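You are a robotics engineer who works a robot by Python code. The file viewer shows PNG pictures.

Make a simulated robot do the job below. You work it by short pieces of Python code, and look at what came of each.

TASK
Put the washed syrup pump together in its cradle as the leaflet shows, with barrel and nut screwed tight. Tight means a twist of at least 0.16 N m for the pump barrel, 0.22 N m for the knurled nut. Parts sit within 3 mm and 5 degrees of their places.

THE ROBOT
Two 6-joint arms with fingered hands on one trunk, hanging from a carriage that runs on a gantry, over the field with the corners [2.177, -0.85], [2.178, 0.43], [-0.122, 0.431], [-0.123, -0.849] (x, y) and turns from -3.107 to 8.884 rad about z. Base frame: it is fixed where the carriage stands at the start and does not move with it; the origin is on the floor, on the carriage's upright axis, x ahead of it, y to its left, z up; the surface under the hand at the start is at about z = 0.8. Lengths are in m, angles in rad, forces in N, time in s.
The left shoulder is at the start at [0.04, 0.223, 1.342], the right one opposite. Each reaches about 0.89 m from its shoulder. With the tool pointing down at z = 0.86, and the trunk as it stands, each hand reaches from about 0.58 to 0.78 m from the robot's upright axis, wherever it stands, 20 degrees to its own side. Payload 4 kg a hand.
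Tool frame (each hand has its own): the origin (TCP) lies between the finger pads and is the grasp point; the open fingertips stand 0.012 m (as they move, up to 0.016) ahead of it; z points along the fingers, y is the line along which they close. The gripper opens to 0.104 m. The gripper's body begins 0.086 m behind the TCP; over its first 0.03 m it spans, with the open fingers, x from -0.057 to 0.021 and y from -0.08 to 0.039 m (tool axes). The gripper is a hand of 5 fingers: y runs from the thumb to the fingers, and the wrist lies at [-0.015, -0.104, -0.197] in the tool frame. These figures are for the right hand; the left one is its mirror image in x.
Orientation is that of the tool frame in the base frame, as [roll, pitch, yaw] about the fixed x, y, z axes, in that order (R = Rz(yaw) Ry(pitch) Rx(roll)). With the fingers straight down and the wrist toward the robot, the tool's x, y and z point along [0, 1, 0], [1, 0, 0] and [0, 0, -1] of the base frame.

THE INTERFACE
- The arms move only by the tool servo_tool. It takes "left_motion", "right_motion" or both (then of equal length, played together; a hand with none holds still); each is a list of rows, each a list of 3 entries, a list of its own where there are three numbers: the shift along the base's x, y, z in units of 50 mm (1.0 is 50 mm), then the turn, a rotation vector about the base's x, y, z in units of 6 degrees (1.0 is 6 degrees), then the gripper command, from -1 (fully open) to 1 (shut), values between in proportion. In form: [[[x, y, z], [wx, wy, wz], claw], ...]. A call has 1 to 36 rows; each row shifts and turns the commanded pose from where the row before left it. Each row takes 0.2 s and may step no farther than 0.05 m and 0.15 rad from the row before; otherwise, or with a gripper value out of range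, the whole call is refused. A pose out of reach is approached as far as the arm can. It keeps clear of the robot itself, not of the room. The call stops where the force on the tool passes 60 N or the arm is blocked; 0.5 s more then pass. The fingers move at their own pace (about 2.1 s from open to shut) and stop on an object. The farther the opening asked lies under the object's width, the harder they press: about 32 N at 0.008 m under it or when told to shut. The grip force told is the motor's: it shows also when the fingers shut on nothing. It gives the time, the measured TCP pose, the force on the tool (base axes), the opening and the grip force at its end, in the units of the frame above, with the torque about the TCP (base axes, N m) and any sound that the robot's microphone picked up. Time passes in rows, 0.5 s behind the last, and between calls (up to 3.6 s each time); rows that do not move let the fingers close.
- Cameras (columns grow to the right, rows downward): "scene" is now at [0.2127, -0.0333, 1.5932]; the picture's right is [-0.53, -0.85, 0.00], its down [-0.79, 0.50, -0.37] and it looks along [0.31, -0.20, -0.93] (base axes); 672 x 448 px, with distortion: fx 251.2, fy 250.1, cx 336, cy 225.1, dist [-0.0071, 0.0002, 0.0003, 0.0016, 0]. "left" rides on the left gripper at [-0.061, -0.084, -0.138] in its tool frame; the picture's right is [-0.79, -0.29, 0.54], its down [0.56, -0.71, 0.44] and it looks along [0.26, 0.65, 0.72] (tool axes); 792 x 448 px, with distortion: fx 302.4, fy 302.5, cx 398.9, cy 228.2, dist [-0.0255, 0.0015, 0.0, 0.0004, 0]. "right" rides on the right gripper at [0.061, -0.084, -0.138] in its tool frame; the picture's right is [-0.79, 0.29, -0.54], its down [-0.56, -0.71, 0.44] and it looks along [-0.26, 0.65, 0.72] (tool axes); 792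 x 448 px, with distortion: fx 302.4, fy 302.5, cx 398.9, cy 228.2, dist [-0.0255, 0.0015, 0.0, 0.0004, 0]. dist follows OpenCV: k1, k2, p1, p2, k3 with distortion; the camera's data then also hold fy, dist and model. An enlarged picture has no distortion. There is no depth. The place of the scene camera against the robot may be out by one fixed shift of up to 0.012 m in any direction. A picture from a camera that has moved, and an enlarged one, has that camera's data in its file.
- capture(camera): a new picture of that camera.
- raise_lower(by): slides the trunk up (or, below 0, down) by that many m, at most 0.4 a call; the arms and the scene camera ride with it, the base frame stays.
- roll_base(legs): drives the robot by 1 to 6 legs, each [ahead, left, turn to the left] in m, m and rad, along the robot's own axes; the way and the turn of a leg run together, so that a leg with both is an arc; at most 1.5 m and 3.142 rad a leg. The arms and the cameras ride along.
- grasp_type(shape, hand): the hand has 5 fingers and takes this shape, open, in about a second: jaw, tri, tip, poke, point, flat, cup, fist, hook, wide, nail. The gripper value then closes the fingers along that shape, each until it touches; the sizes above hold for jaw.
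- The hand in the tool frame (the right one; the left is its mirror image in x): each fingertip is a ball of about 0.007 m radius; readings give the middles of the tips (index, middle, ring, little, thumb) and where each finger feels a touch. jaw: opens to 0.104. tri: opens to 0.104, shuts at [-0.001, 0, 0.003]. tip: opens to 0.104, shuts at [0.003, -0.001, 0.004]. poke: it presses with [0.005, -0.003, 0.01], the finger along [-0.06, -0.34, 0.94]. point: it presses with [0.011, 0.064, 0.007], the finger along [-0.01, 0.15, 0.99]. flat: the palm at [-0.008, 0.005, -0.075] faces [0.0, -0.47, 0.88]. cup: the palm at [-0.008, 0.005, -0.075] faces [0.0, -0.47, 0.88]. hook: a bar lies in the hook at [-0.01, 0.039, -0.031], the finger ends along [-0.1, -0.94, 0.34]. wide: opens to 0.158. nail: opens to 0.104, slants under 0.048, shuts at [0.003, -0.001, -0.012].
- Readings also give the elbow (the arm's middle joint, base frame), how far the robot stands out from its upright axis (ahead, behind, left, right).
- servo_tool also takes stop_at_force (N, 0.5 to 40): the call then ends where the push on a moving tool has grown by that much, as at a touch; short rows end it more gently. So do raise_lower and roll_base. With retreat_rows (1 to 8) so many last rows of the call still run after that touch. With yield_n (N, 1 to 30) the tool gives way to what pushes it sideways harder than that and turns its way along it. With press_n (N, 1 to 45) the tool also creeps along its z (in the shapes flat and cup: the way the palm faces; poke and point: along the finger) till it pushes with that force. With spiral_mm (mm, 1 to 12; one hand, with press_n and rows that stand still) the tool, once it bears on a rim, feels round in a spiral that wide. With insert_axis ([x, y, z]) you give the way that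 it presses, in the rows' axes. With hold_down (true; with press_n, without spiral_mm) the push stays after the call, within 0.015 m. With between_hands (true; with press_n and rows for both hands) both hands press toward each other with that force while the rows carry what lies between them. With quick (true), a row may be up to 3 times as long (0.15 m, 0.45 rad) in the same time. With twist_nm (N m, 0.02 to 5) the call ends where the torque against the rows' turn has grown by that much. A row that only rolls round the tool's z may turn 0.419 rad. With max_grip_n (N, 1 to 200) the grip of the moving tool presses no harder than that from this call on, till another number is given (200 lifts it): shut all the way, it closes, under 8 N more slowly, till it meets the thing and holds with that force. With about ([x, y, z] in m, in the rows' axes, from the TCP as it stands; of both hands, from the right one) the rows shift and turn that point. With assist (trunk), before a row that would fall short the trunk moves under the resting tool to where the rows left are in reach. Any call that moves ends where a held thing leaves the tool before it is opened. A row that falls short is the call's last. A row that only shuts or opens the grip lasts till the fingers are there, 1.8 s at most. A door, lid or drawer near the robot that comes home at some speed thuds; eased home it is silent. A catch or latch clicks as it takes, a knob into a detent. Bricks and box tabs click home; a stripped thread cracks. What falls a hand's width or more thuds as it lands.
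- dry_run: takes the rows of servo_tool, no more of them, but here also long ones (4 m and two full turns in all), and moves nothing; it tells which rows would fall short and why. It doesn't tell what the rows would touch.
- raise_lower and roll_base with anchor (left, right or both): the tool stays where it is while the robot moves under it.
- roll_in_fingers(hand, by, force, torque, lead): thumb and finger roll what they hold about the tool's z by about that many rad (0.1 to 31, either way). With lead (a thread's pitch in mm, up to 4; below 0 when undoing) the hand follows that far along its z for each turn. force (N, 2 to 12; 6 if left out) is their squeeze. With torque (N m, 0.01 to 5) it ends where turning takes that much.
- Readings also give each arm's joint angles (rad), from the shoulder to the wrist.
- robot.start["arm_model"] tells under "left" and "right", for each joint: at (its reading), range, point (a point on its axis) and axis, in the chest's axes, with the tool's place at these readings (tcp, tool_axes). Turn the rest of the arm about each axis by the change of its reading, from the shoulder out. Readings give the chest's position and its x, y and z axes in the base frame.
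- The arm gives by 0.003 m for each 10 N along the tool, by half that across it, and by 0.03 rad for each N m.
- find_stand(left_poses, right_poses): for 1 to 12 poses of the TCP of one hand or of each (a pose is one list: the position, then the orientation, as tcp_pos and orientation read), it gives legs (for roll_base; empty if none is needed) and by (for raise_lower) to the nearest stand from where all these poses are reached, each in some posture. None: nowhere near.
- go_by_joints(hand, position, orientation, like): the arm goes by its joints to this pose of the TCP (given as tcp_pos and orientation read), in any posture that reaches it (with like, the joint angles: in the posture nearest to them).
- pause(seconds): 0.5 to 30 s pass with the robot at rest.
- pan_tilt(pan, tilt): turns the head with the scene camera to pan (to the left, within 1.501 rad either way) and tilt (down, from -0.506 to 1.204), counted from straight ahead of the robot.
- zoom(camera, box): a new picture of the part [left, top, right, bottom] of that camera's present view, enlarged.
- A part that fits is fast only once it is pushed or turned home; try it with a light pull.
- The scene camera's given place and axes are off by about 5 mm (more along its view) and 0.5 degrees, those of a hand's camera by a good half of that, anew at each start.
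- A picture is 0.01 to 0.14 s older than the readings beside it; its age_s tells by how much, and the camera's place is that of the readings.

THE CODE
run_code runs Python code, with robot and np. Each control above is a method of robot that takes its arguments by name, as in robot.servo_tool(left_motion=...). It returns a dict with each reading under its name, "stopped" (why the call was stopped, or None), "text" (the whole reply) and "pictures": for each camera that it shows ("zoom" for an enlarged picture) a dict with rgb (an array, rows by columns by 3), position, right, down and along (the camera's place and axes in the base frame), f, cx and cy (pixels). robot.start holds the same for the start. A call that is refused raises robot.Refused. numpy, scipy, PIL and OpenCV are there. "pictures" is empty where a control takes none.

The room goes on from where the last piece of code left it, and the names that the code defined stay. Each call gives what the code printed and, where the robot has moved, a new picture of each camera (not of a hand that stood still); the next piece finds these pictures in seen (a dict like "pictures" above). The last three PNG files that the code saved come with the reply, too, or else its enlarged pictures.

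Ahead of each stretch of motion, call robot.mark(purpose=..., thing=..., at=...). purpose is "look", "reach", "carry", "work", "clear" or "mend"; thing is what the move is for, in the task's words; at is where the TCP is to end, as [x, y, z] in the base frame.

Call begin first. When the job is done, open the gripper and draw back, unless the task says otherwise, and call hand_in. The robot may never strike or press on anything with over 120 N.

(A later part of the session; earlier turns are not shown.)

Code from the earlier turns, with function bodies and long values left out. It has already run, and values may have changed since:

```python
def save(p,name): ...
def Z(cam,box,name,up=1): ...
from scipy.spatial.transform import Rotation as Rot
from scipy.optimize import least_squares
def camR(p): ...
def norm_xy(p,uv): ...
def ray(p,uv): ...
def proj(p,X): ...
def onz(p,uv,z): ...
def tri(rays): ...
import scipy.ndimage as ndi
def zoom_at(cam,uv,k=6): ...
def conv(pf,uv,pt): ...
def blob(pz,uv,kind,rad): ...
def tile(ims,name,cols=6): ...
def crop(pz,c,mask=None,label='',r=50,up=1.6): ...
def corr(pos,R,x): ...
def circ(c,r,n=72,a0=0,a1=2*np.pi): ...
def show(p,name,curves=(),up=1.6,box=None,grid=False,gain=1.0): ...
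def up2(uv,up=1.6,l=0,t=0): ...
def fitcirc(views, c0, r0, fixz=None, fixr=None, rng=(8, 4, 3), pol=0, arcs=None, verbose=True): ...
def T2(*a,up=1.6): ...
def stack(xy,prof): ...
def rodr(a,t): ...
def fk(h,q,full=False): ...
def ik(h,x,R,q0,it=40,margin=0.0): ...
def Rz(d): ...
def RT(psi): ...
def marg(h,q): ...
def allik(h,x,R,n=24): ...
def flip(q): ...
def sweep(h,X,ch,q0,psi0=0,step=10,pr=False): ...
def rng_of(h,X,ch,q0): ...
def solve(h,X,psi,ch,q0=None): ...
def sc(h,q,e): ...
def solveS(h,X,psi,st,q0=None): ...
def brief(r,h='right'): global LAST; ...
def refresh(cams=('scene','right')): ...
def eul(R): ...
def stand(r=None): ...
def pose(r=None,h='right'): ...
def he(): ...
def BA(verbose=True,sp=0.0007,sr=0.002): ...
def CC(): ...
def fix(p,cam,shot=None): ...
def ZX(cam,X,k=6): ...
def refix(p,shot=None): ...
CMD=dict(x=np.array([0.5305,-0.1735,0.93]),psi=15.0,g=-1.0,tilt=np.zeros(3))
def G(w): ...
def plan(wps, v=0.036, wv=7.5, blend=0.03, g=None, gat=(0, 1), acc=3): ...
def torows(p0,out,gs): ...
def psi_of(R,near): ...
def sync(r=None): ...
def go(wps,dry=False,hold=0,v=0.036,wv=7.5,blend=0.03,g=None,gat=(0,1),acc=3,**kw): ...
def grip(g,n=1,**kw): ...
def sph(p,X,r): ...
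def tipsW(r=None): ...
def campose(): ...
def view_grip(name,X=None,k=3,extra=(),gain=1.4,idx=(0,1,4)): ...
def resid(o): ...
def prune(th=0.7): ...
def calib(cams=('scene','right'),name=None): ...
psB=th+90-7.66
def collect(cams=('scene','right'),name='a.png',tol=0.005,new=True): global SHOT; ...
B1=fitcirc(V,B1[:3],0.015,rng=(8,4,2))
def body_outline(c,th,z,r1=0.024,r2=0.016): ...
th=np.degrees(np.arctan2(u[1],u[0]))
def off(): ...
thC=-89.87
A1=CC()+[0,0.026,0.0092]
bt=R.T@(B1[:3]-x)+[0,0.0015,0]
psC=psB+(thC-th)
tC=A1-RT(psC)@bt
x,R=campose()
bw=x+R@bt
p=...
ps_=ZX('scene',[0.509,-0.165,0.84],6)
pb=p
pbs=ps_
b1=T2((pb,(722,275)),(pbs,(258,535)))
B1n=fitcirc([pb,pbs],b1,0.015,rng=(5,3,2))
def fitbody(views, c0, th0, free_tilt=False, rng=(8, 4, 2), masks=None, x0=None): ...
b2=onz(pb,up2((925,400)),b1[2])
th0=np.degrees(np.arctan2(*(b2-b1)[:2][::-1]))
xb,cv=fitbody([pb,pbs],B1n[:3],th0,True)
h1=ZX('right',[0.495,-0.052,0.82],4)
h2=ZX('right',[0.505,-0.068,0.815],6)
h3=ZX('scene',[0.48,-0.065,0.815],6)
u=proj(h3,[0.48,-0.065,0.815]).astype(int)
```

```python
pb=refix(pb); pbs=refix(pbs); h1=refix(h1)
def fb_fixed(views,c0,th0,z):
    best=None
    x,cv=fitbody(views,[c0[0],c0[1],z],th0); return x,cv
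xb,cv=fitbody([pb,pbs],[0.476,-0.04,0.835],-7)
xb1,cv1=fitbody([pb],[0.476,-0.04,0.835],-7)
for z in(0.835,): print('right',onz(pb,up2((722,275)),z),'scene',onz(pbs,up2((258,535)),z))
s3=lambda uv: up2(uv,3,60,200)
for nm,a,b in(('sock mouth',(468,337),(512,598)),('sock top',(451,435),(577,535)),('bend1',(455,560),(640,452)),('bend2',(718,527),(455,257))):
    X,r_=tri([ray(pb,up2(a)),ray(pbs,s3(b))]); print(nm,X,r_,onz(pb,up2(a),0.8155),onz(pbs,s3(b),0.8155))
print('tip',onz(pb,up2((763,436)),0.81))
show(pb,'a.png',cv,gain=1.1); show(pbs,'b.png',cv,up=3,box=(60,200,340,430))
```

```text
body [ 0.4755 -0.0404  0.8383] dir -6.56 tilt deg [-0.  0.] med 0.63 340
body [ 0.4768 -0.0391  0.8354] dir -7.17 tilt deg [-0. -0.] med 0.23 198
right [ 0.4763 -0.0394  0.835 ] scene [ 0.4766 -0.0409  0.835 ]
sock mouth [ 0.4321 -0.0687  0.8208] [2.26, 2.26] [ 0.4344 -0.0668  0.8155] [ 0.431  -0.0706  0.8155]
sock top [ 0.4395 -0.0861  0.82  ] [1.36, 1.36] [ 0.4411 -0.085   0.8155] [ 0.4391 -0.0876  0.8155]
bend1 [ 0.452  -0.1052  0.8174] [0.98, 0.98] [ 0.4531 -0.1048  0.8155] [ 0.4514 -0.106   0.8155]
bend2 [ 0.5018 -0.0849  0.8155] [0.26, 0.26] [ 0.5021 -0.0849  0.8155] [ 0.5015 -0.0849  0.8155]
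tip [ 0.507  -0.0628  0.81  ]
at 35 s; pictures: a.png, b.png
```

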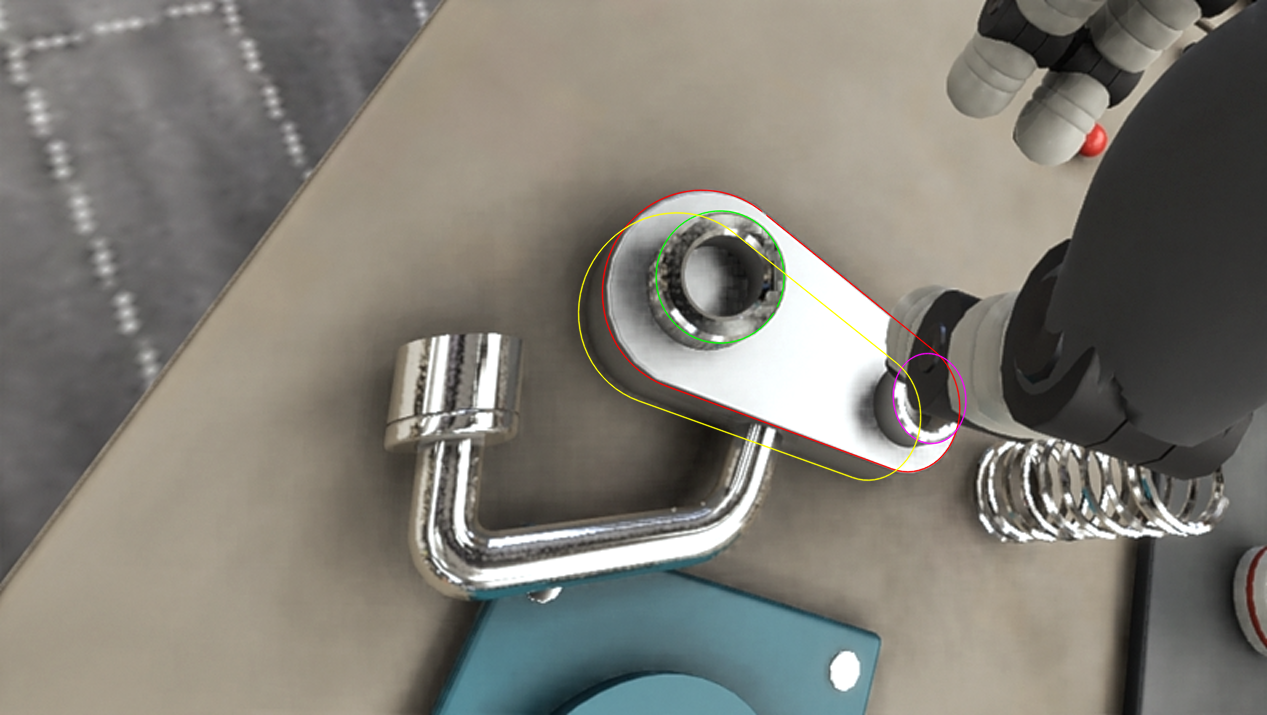

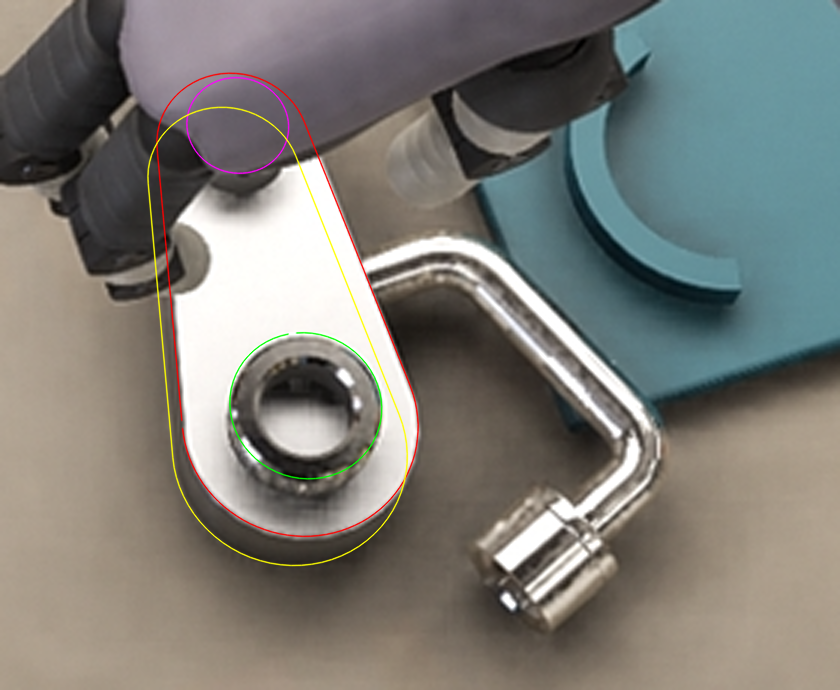

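```python
th=-7.0; B1=np.array([0.4765,-0.040,0.835]); u=np.array([np.cos(np.radians(th)),np.sin(np.radians(th)),0])
psB=th+90-7.66; gB=B1+u*0.008+RT(psB)@np.array([0,0.001,0]); gB[2]=0.8165
robot.mark(purpose="mend",thing="pump body",at=gB.tolist())
CMD['g']=G(0.058)
go([(gB[0],gB[1],0.865,psB),(gB[0],gB[1],0.836,psB)],v=0.016,blend=0.02)
calib(); x,R=campose(); print(x,off())
p=ZX('right',[0.49,-0.05,0.825],2.3)
xb,cv=fitbody([p],B1,th)
view_grip('a.png',[0.49,-0.05,0.825],2.3,cv[:2],gain=1.2)
```

```text
t 37.1 stop None pos [0.4844, -0.04, 0.8374] psi 75.4 zaxis [-0.001 -0.001 -1.   ] F [0.0, 0.9, 1.0] T [0.0, 0.02, -0.03] w 0.0563 gf 0.1
    right joints allow a turn about the tool's z of: [1.571, -1.92]
    off cmd mm [-0.3  0.   1.4]
cost 38.6 n 138 rms 0.09 mm
right [-0.0017 -0.0002  0.0007  0.0023 -0.002  -0.0015] sd [0.0011 0.0009 0.0014 0.0017 0.0018 0.0017]
cradle [ 0.5087 -0.1693  0.8108] [0.0003 0.0004 0.0019] red [0.5893 0.0679 0.8088] blue [ 0.5891 -0.2526  0.8101]
shots {6: [-0.6, -0.4, -0.3, 0.4, -1.0, -0.7], 7: [0.0, 0.3, -0.1, 0.1, -0.2, -1.3], 8: [1.6, -0.4, 0.5, 1.4, 2.2, -1.3], 9: [-0.7, 0.2, -0.0, -0.3, -0.9, 0.6]}
cam in tool [ 0.0594 -0.0846 -0.1367] [-0.6097  0.83    2.4551]
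[ 0.4848 -0.0412  0.8356] [ 0.0001 -0.0012 -0.0004]
body [ 0.478  -0.0389  0.8338] dir -6.94 tilt deg [-0.  0.] med 0.37 133
at 37 s; pictures: scene, right, a.png
```

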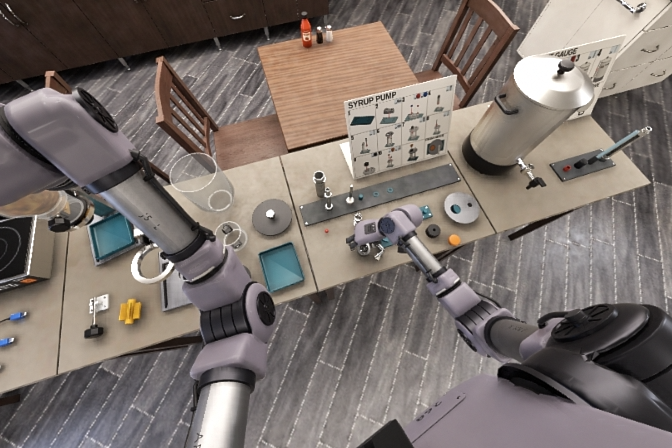

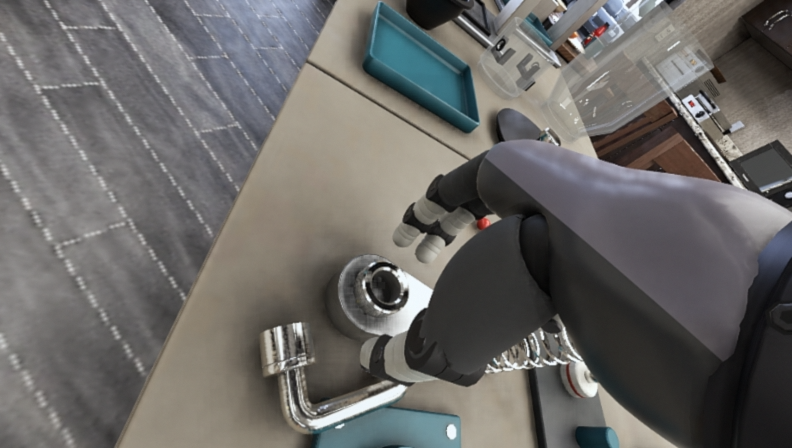

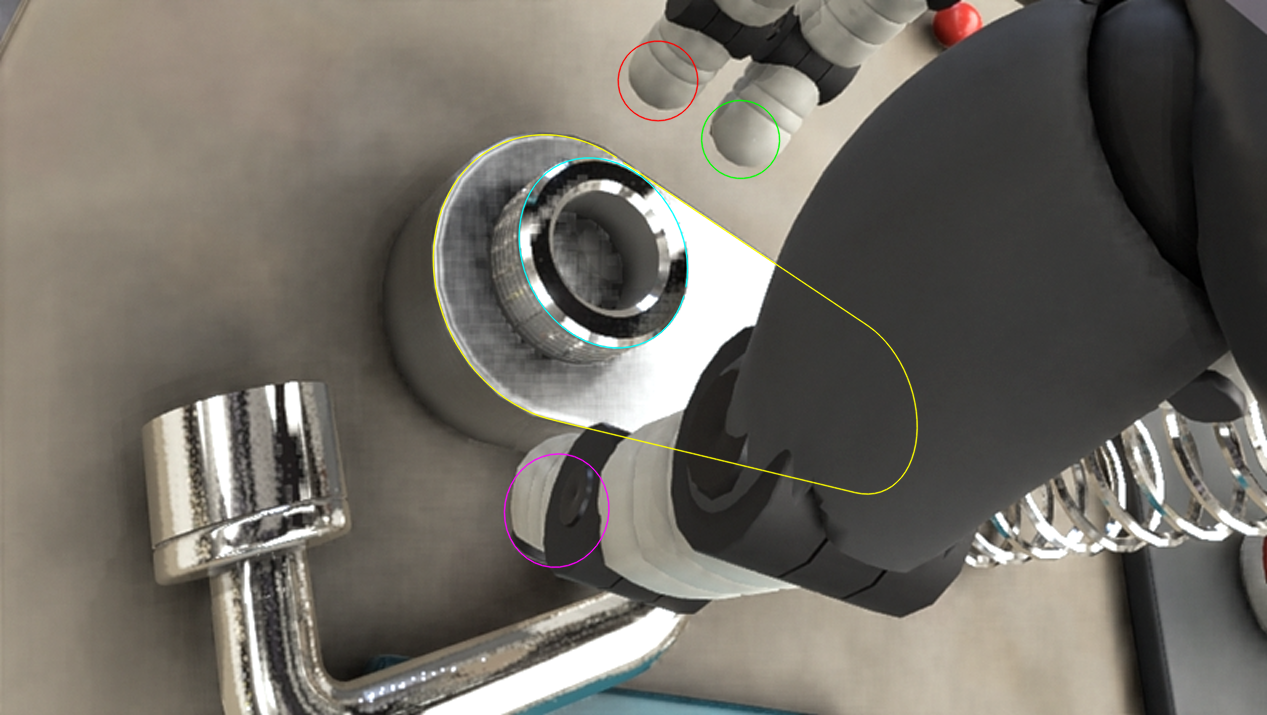

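```python
t=CMD['x']+[0.0009,0.0015,0]; t[2]=0.8165
go([(t[0],t[1],t[2],psB)],v=0.008,acc=1)
r=grip(G(0.033),n=3,max_grip_n=200)
F0=np.array(r['right_mean force'])
calib(); x,R=campose(); print(x,off())
p=ZX('right',[0.49,-0.05,0.825],2.3)
xb,cv=fitbody([p],[0.4775,-0.0393,0.835],th,True,rng=(14,6,3,2))
view_grip('a.png',[0.49,-0.05,0.825],2.3,cv[:2],gain=1.2)
print('boss in tool',R.T@(xb[:3]-x))
```

```text
t 38.3 stop None pos [0.4866, -0.0403, 0.8176] psi 75.5 zaxis [-0.001 -0.001 -1.   ] F [0.1, 0.2, 0.1] T [-0.02, 0.0, 0.02] w 0.0564 gf 0.0
    right joints allow a turn about the tool's z of: [1.571, -1.92]
    off cmd mm [ 1.  -1.8  1.1]
t 40.0 stop None pos [0.4866, -0.0402, 0.8174] psi 75.5 zaxis [-0.001 -0.001 -1.   ] F [0.4, -0.3, -0.1] T [-0.01, 0.0, 0.04] w 0.036 gf 15.0
    right joints allow a turn about the tool's z of: [1.571, -1.92]
    right_mean force: [-0.15, 0.06, -0.05]
    right_touch: [[0.0081, 0.023, 0.0035], [-0.0103, 0.0234, 0.0039], -, -, [0.0009, -0.0235, 0.0036]]
    tips [[0.0082, 0.0271, 0.0038], [-0.0098, 0.0272, 0.0041], [-0.0266, -0.0062, -0.0628], [-0.0422, -0.0089, -0.0677], [-0.0001, -0.0283, 0.0032]]
cost 40.7 n 147 rms 0.09 mm
right [-0.0019 -0.0001  0.0006  0.0021 -0.0015 -0.001 ] sd [0.0011 0.0009 0.0014 0.0017 0.0017 0.0017]
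cradle [ 0.5087 -0.1692  0.8109] [0.0003 0.0004 0.0019] red [0.5894 0.0679 0.8089] blue [ 0.5891 -0.2526  0.8102]
shots {7: [0.2, 0.3, -0.1, 0.1, 0.0, -1.4], 8: [1.7, -0.5, 0.5, 1.5, 2.4, -1.3], 9: [-0.5, 0.1, 0.0, -0.1, -0.7, 0.5], 10: [-0.8, 0.5, -0.1, -0.7, -0.9, 0.8]}
cam in tool [ 0.0605 -0.0835 -0.1372] [-0.6113  0.8277  2.4569]
[ 0.4864 -0.0409  0.8159] [ 0.0008 -0.0023 -0.0006]
body [ 0.4778 -0.0372  0.8348] dir -5.05 tilt deg [-4.66  0.75] med 0.65 102
boss in tool [ 0.0093  0.0014 -0.0189]
at 40 s; pictures: scene, right, a.png
```

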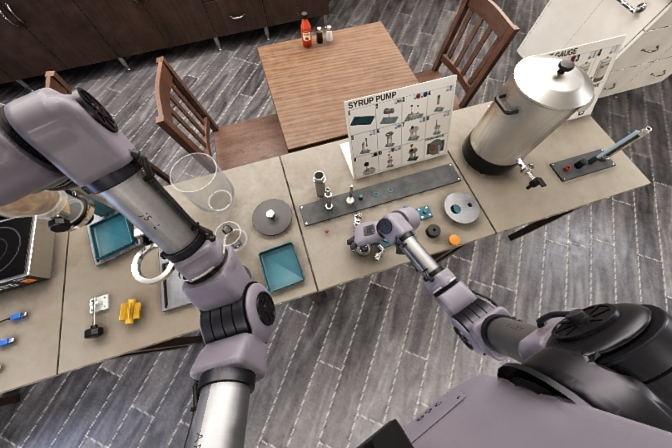

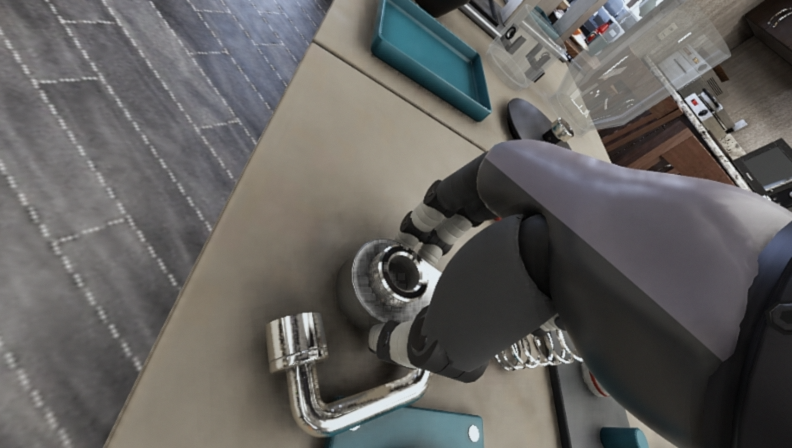

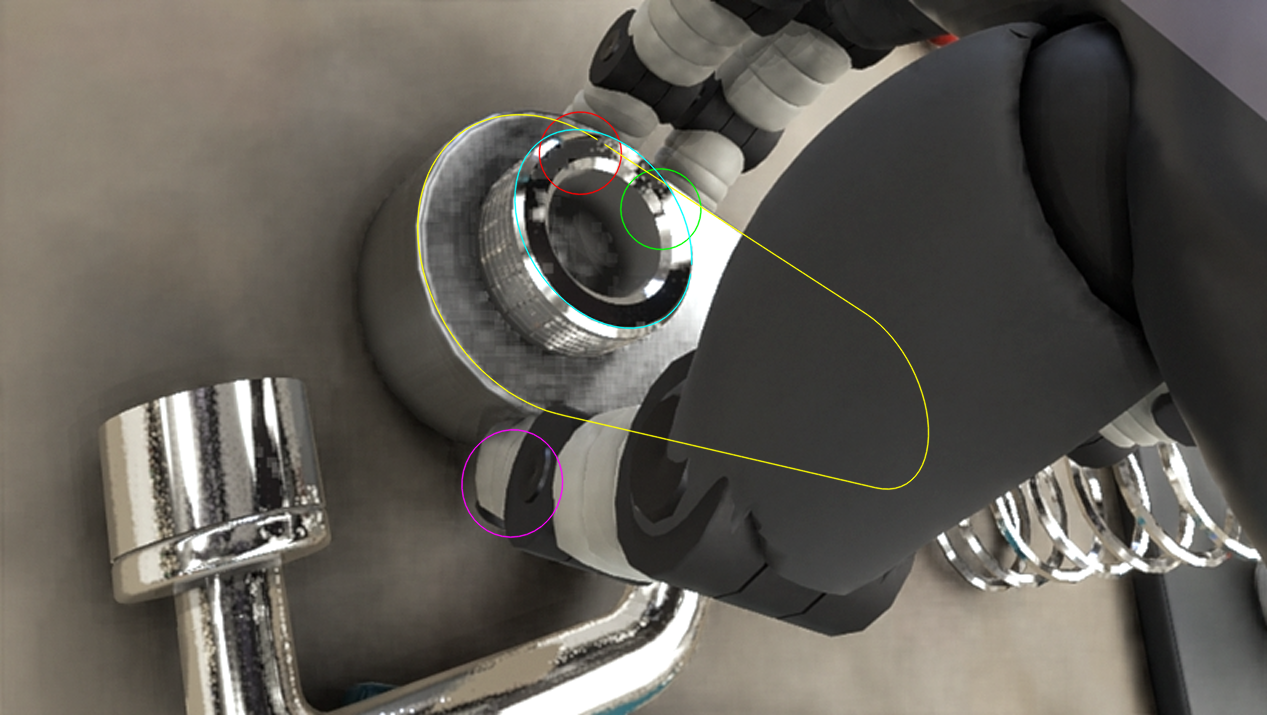

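```python
def inhand(x0,name=None,k=2.3,rng=(14,6,3,2)):
    refresh(('right',)); x,R=campose(); p=ZX('right',x+R@np.array([0.008,0,0]),k)
    y=np.array(x0,float); 
    xb,cv=fitbody([p],None or y[:3],0,True,rng=rng,x0=y)
    if name: show(p,name,cv[:2]+cv[3:],gain=1.2)
    print('   boss in tool',R.T@(xb[:3]-x)); return xb
r=go([(CMD['x'][0],CMD['x'][1],0.8245,psB)],v=0.004,acc=1,hold=5)
xb1=inhand(xb+[0,0,0.007,0,0,0],'a.png')
r=brief(robot.pause(seconds=2))
xb2=inhand(xb1,'b.png')
```

```text
t 42.1 stop None pos [0.4842, -0.0377, 0.8247] psi 75.5 zaxis [-0.003 -0.001 -1.   ] F [-0.5, 0.1, -3.7] T [0.03, 0.01, -0.03] w 0.0373 gf 18.5
    right joints allow a turn about the tool's z of: [1.571, -1.92]
    right_mean force: [0.23, -0.1, -3.98]
    right_touch: [[0.0082, 0.0229, 0.0036], [-0.0101, 0.0223, 0.0045], -, -, [0.0016, -0.0236, 0.0028]]
    off cmd mm [-1.4  0.8  0.2]
body [ 0.4765 -0.0372  0.8429] dir -0.94 tilt deg [-4.66  8.32] med 0.65 97
   boss in tool [ 0.0081  0.0004 -0.0199]
t 44.1 stop None pos [0.4842, -0.0377, 0.8246] psi 75.5 zaxis [-0.003 -0.001 -1.   ] F [-0.1, 0.9, -4.2] T [-0.01, 0.08, 0.02] w 0.0372 gf 16.3
    right_mean force: [-0.04, 0.02, -4.19]
    right_touch: [[0.0078, 0.0217, 0.0041], [-0.0104, 0.0218, 0.0044], -, -, [0.001, -0.0241, 0.0032]]
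body [ 0.4772 -0.0371  0.8422] dir -4.37 tilt deg [-2.02  7.98] med 0.63 95
   boss in tool [ 0.0075  0.0006 -0.0193]
at 44 s; pictures: scene, right, a.png, b.png
```

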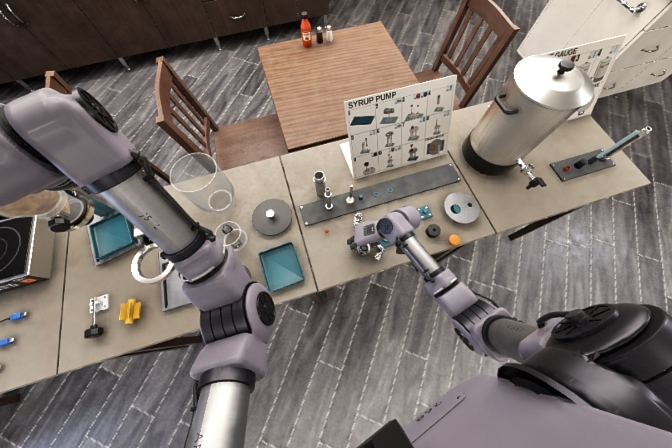

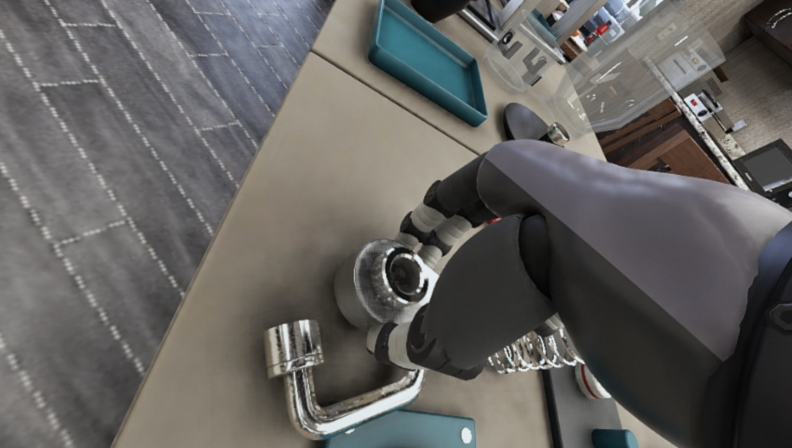

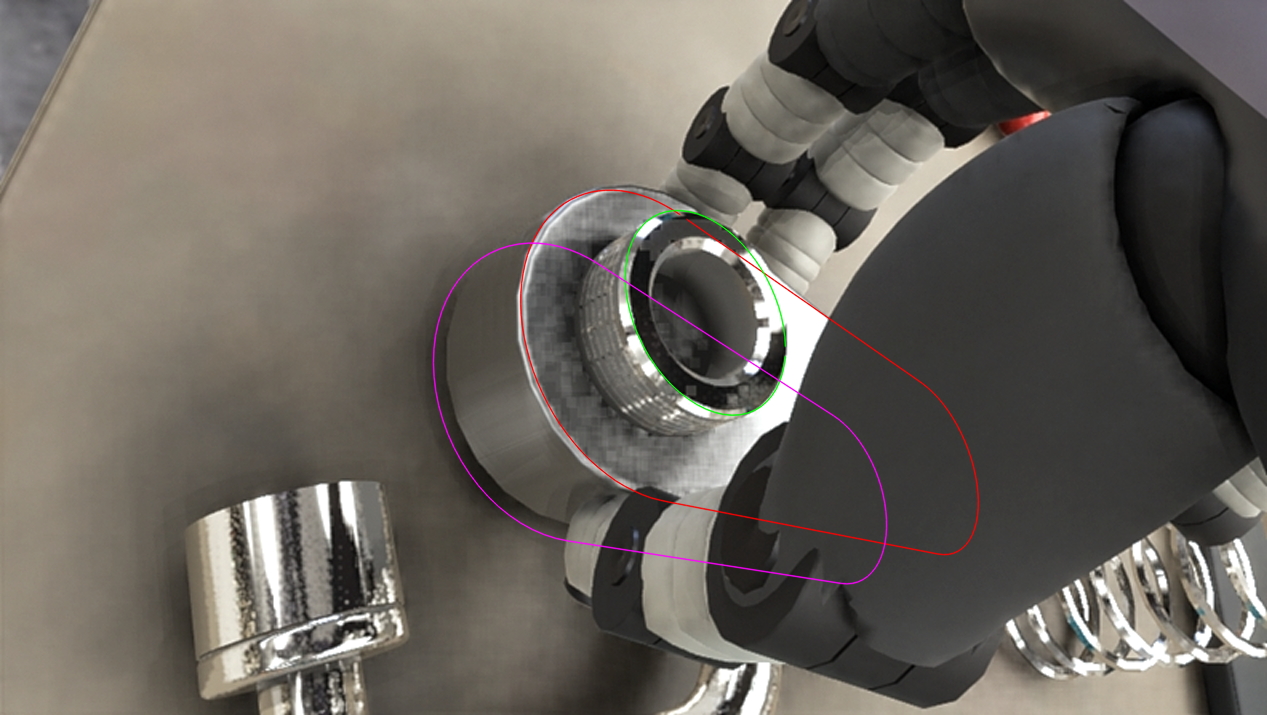

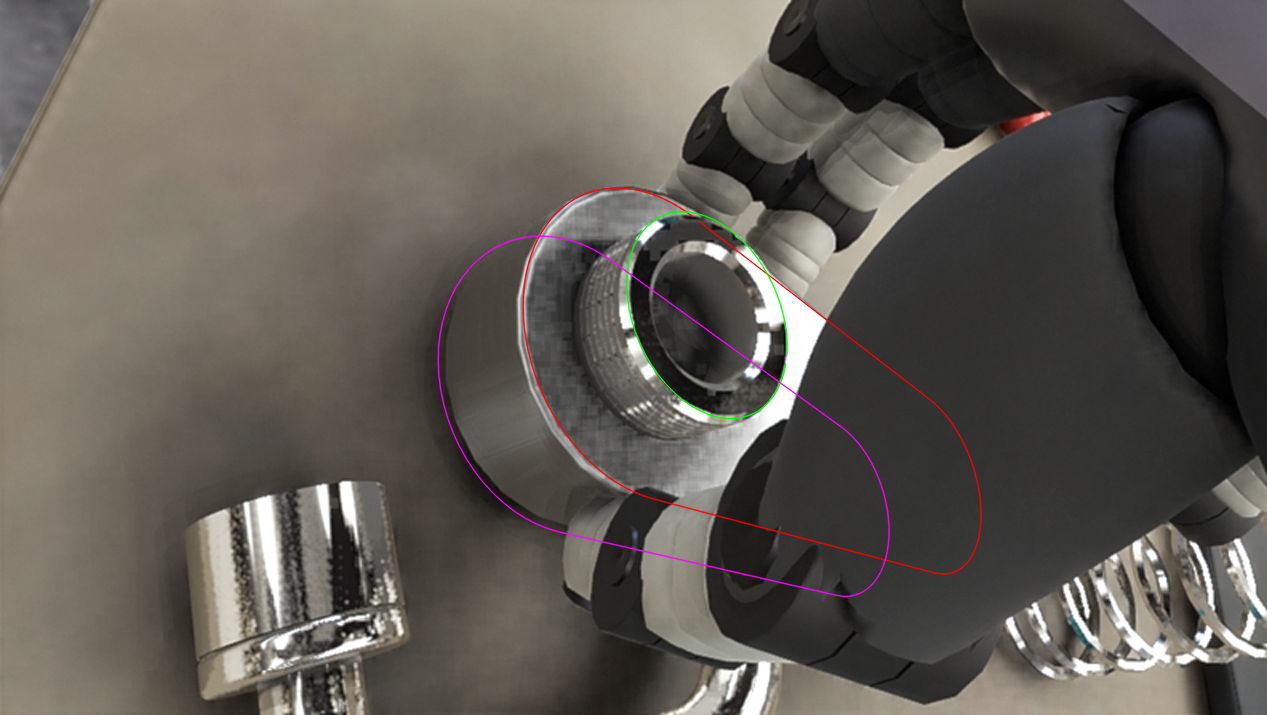

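```python
r=grip(1,n=2)
xb3=inhand(xb2,'a.png')
```

```text
t 44.8 stop None pos [0.4842, -0.0377, 0.8246] psi 75.5 zaxis [-0.003 -0.001 -1.   ] F [0.1, -0.7, -4.2] T [0.03, 0.05, 0.01] w 0.033 gf 32.3
    right joints allow a turn about the tool's z of: [1.571, -1.92]
    right_mean force: [-0.34, 0.05, -4.31]
    right_touch: [[0.0078, 0.0243, 0.0048], [-0.0104, 0.0217, 0.0041], -, -, [0.001, -0.0231, 0.0024]]
    tips [[0.0082, 0.0271, 0.0038], [-0.0102, 0.0267, 0.0038], [-0.0272, -0.0051, -0.0646], [-0.0431, -0.007, -0.0711], [-0.0003, -0.0279, 0.003]]
body [ 0.4768 -0.0369  0.8424] dir -4.23 tilt deg [-2.13  8.06] med 0.65 97
   boss in tool [ 0.0079  0.0008 -0.0195]
at 45 s; pictures: scene, right, a.png
```

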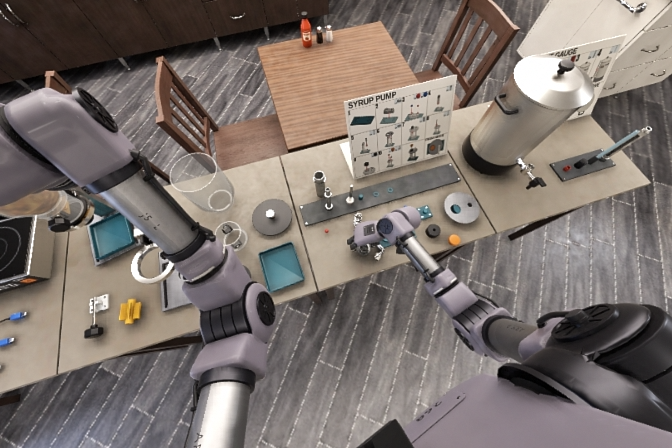

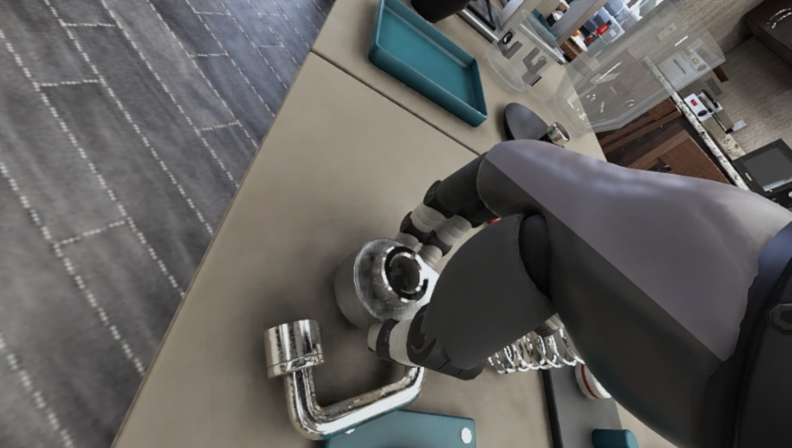

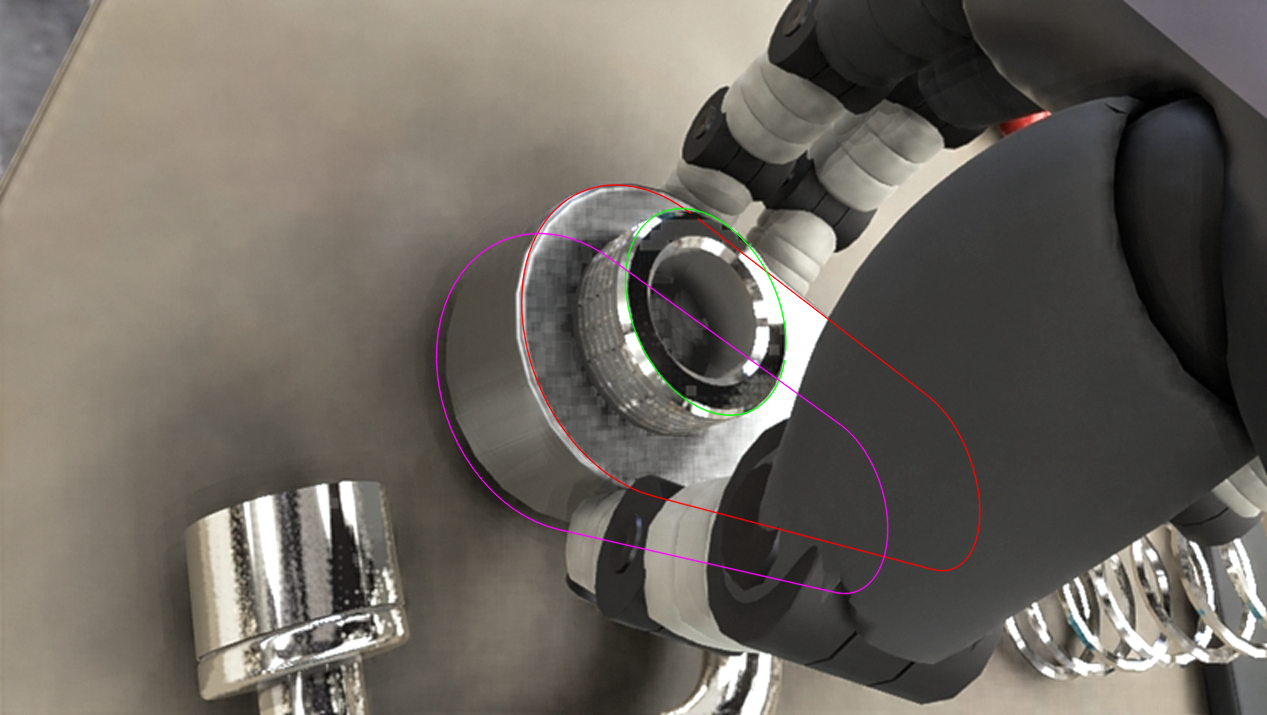

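```python
c=CMD['x'].copy()
go([(c[0]-0.001,c[1]+0.030,0.8235,psB-18),(c[0]-0.001,c[1]+0.031,0.8165,psB-18)],v=0.007,blend=0.004,acc=2)
grip(G(0.058))
calib(); x,R=campose(); print(x,off())
p=ZX('right',x+[0,0,0.005],2.3)
xb,cv=fitbody([p],x+R@np.array([0.009,0.0005,-0.019]),-24,False,rng=(16,8,3,2))
view_grip('a.png',x+[0,0,0.005],2.3,cv[:2],gain=1.2)
```

```text
t 46.4 stop None pos [0.4856, -0.007, 0.8183] psi 57.7 zaxis [-0.004 -0.002 -1.   ] F [-0.7, 0.2, -3.3] T [-0.06, -0.05, 0.0] w 0.0327 gf 31.9
    right joints allow a turn about the tool's z of: [0.873, -2.269]
    right_touch: [[0.0083, 0.0227, 0.0033], [-0.01, 0.022, 0.0043], -, -, [0.0006, -0.0226, 0.0027]]
    off cmd mm [1.  0.5 1.8]
t 48.0 stop None pos [0.4851, -0.0077, 0.8173] psi 57.1 zaxis [-0.004 -0.001 -1.   ] F [0.3, 0.4, -1.2] T [0.0, -0.03, 0.01] w 0.0597 gf 0.1
    right joints allow a turn about the tool's z of: [0.873, -2.269]
    right_mean force: [-0.07, 0.03, -0.5]
    tips [[0.0093, 0.0365, 0.0036], [-0.0101, 0.0375, 0.0042], [-0.0256, -0.0071, -0.0564], [-0.0423, -0.0106, -0.0621], [0.0002, -0.0381, 0.0031]]
drop [('c_nr', 'scene', 11, np.float64(1.0))]
cost 41.8 n 157 rms 0.09 mm
right [-0.0019 -0.0001  0.0006  0.0021 -0.0015 -0.001 ] sd [0.0011 0.0009 0.0014 0.0017 0.0017 0.0017]
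cradle [ 0.5087 -0.1693  0.8109] [0.0003 0.0004 0.0019] red [0.5894 0.0679 0.8089] blue [ 0.589  -0.2526  0.8102]
shots {8: [1.7, -0.5, 0.5, 1.5, 2.4, -1.3], 9: [-0.5, 0.1, 0.0, -0.1, -0.7, 0.5], 10: [-0.8, 0.5, -0.1, -0.7, -0.9, 0.8]}
cam in tool [ 0.0604 -0.0841 -0.1376] [-0.6126  0.8294  2.4567]
[ 0.4855 -0.0083  0.817 ] [ 0.0009 -0.0008  0.0005]
body [ 0.4778 -0.0025  0.8342] dir -27.05 tilt deg [-0.  0.] med 0.41 129
at 48 s; pictures: scene, right, a.png
```

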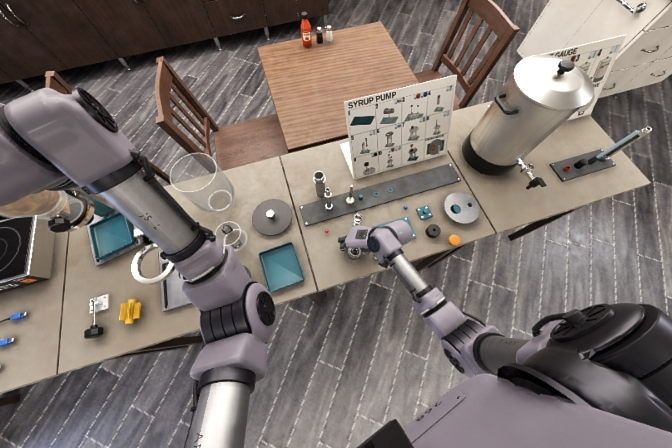

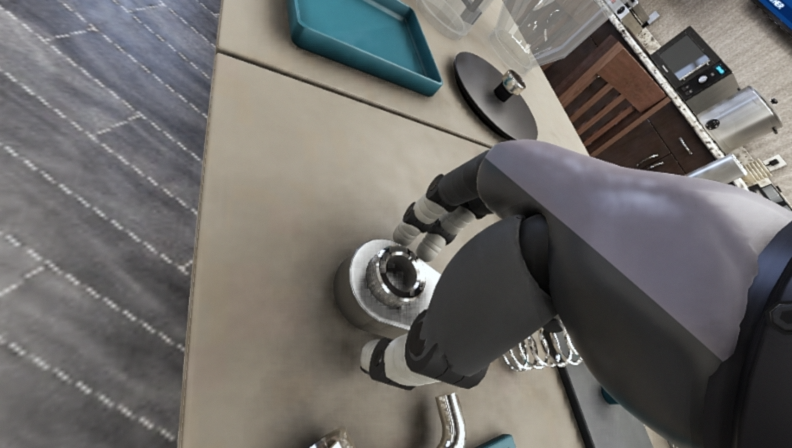

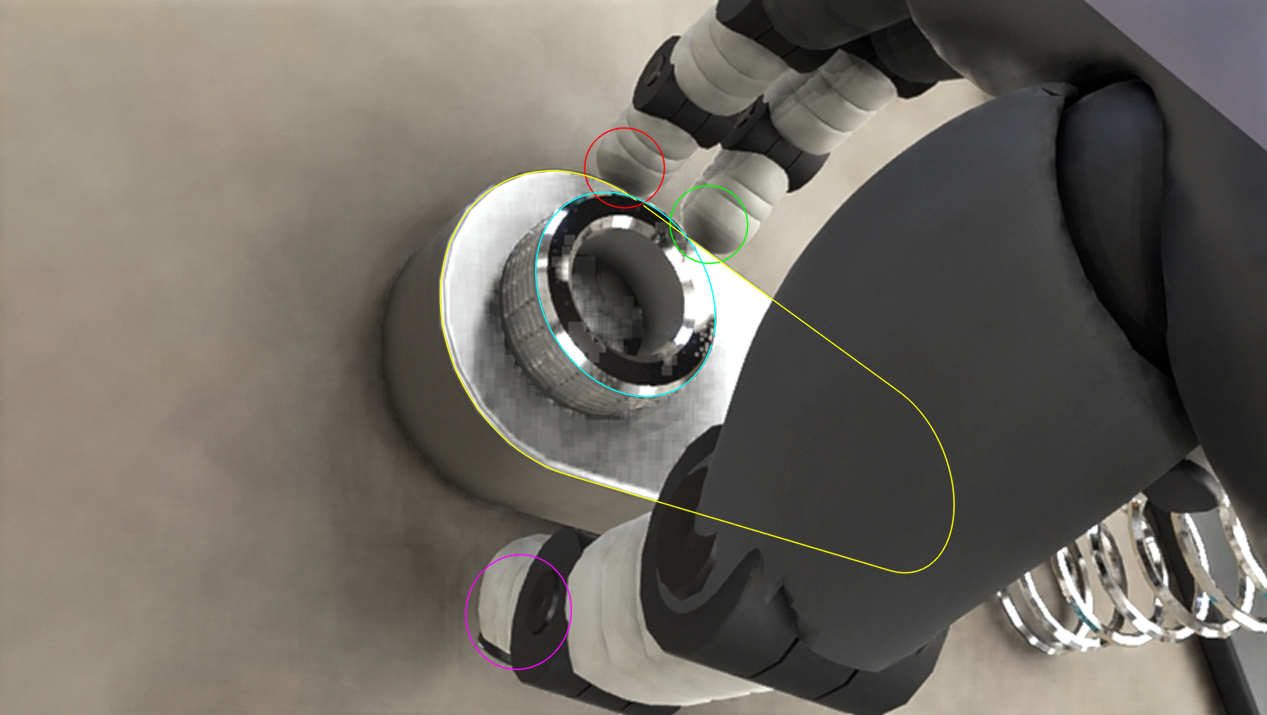

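```python
th=np.degrees(xb[3]); u=np.array([np.cos(xb[3]),np.sin(xb[3]),0]); B1=xb[:3].copy()
psB=th+90-7.66; gB=B1+u*0.023-RT(psB)@np.array([0,0.0005,0]); t=gB-off(); 
go([(t[0],t[1],0.8158,psB)],v=0.006,acc=1)
grip(1,n=2)
r=go([(t[0],t[1],0.8245,psB)],v=0.004,acc=1,hold=3)
x,R=pose(); xb=inhand(np.r_[B1+[0,0,0.0087],xb[3],0,0],'a.png')
```

```text
t 49.2 stop None pos [0.4973, -0.0146, 0.817] psi 55.5 zaxis [-0.003  0.    -1.   ] F [-0.5, -0.7, 0.2] T [-0.02, -0.01, -0.01] w 0.0592 gf 0.1
    right joints allow a turn about the tool's z of: [1.047, -2.269]
    off cmd mm [ 0.2 -2.1  1.2]
t 51.1 stop None pos [0.4972, -0.0146, 0.8168] psi 55.5 zaxis [-0.003 -0.002 -1.   ] F [-0.3, 0.2, 0.4] T [-0.06, 0.02, 0.05] w 0.0307 gf 31.8
    right joints allow a turn about the tool's z of: [1.047, -2.269]
    right_mean force: [0.38, 0.05, -0.03]
    right_touch: [[0.0083, 0.0209, 0.0039], [-0.0105, 0.0199, 0.0039], -, -, [-0.0002, -0.0217, 0.0027]]
    tips [[0.0077, 0.0252, 0.0044], [-0.0099, 0.0243, 0.0047], [-0.0263, -0.0069, -0.0621], [-0.0421, -0.0101, -0.0669], [-0.0007, -0.0267, 0.0023]]
t 52.6 stop None pos [0.4985, -0.0118, 0.8246] psi 55.5 zaxis [-0.003 -0.002 -1.   ] F [-0.3, -0.6, -4.0] T [0.03, -0.01, 0.02] w 0.0301 gf 32.0
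    right joints allow a turn about the tool's z of: [0.873, -2.269]
    right_mean force: [-0.29, 0.11, -4.07]
    right_touch: [[0.0082, 0.0212, 0.0041], [-0.0091, 0.0196, 0.0039], -, -, [0.0006, -0.0222, 0.0031]]
    off cmd mm [1.4 0.7 0.1]
body [ 0.4784 -0.0019  0.8426] dir -27.50 tilt deg [-0.26 -0.11] med 0.28 138
   boss in tool [ 0.0237 -0.0016 -0.018 ]
at 53 s; pictures: scene, right, a.png
```

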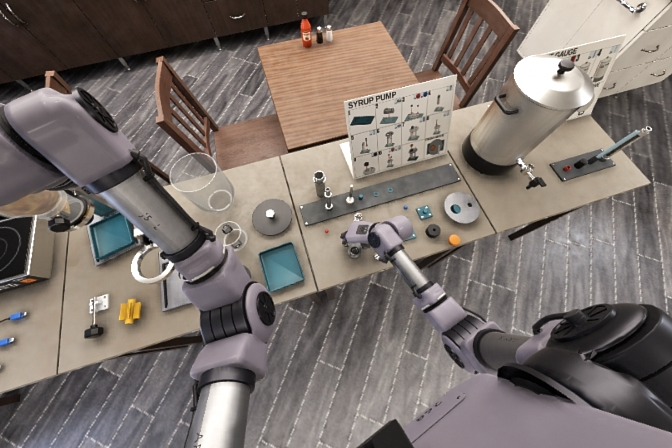

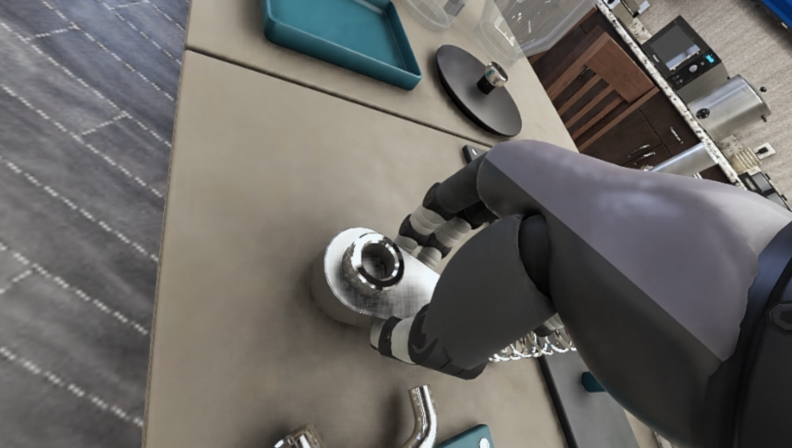

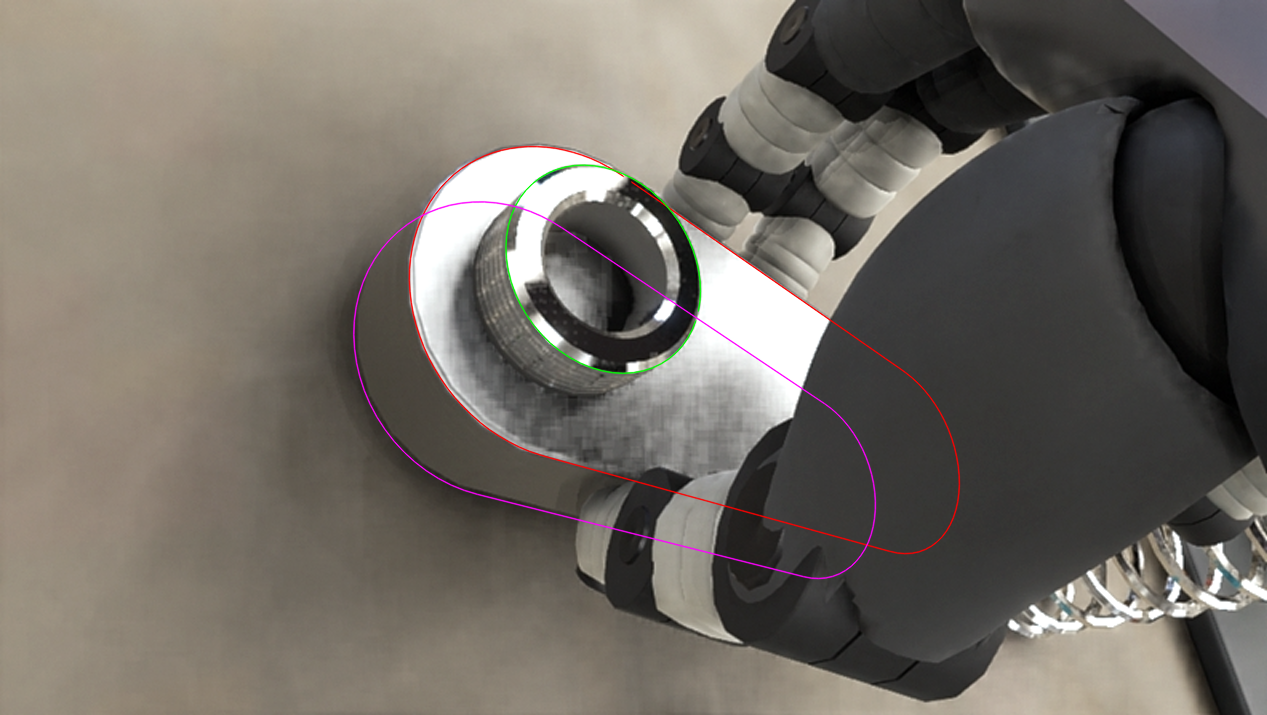

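```python
x,R=campose(); bt=R.T@(xb[:3]-x); dpsi=psi_of(R,55)-np.degrees(xb[3]); print(bt,dpsi)
A1=CC()+[0,0.026,0.0092]; A2=CC()+[0.0001,-0.034,0.0092]
psC=thC+dpsi; tC=A1-RT(psC)@bt; print(tC,psC)
robot.mark(purpose="carry",thing="pump body",at=[float(tC[0]),float(tC[1]),0.825])
go([(CMD['x'][0],CMD['x'][1],0.856,psB-3),(tC[0],tC[1],0.856,psC),(tC[0],tC[1],0.840,psC)],blend=0.014,v=0.02,wv=6)
calib(name='a.png'); x,R=campose(); print(x,off())
p=ZX('right',[0.509,-0.15,0.83],2.0); ps_=ZX('scene',[0.509,-0.165,0.84],6)
xb,cv=fitbody([p],x+R@bt,thC,True,rng=(10,5,3,2))
print('boss in tool',R.T@(xb[:3]-x),'err to A1',xb[:2]-(CC()+[0,0.026,0])[:2])
show(p,'b.png',cv[:2]+cv[3:]+[circ(CC()+[0,0.026,0.0092],0.0247)],gain=1.2); show(ps_,'c.png',cv[:3])
```

```text
[ 0.0237 -0.0016 -0.018 ] 82.91880407303363
[ 0.5073 -0.167   0.8021] -6.951195926966378
t 56.1 stop None pos [0.5092, -0.1675, 0.8409] psi -6.9 zaxis [-0.003  0.006 -1.   ] F [0.8, -0.5, -4.1] T [0.01, 0.02, -0.01] w 0.0299 gf 32.7
    right joints allow a turn about the tool's z of: [2.618, -3.142]
    right_touch: [[0.0075, 0.0218, 0.0043], [-0.0098, 0.0202, 0.0045], -, -, [0.0002, -0.0215, 0.0036]]
    off cmd mm [ 1.9 -0.5  0.9]
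drop [('s_nl', 'right', 0, np.float64(0.7))]
cost 44.3 n 169 rms 0.08 mm
right [-0.0021 -0.0001  0.0005  0.0021 -0.0006 -0.0012] sd [0.0011 0.0009 0.0014 0.0017 0.0017 0.0017]
cradle [ 0.5086 -0.1693  0.811 ] [0.0003 0.0004 0.0019] red [0.5894 0.0679 0.809 ] blue [ 0.589  -0.2527  0.8104]
shots {9: [-0.4, 0.1, 0.0, -0.1, -0.6, 0.4], 10: [-0.8, 0.5, -0.1, -0.7, -0.9, 0.8], 12: [-1.0, 0.1, 0.8, -1.7, 0.8, -0.8]}
cam in tool [ 0.0617 -0.0852 -0.1384] [-0.6113  0.8277  2.4576]
[ 0.5077 -0.1663  0.8401] [0.0003 0.0007 0.0001]
body [ 0.5098 -0.1417  0.858 ] dir -92.36 tilt deg [-0.7  -0.01] med 0.3 146
boss in tool [ 0.0247 -0.0009 -0.0178] err to A1 [0.0012 0.0016]
at 56 s; pictures: scene, right, a.png, b.png, c.png
```

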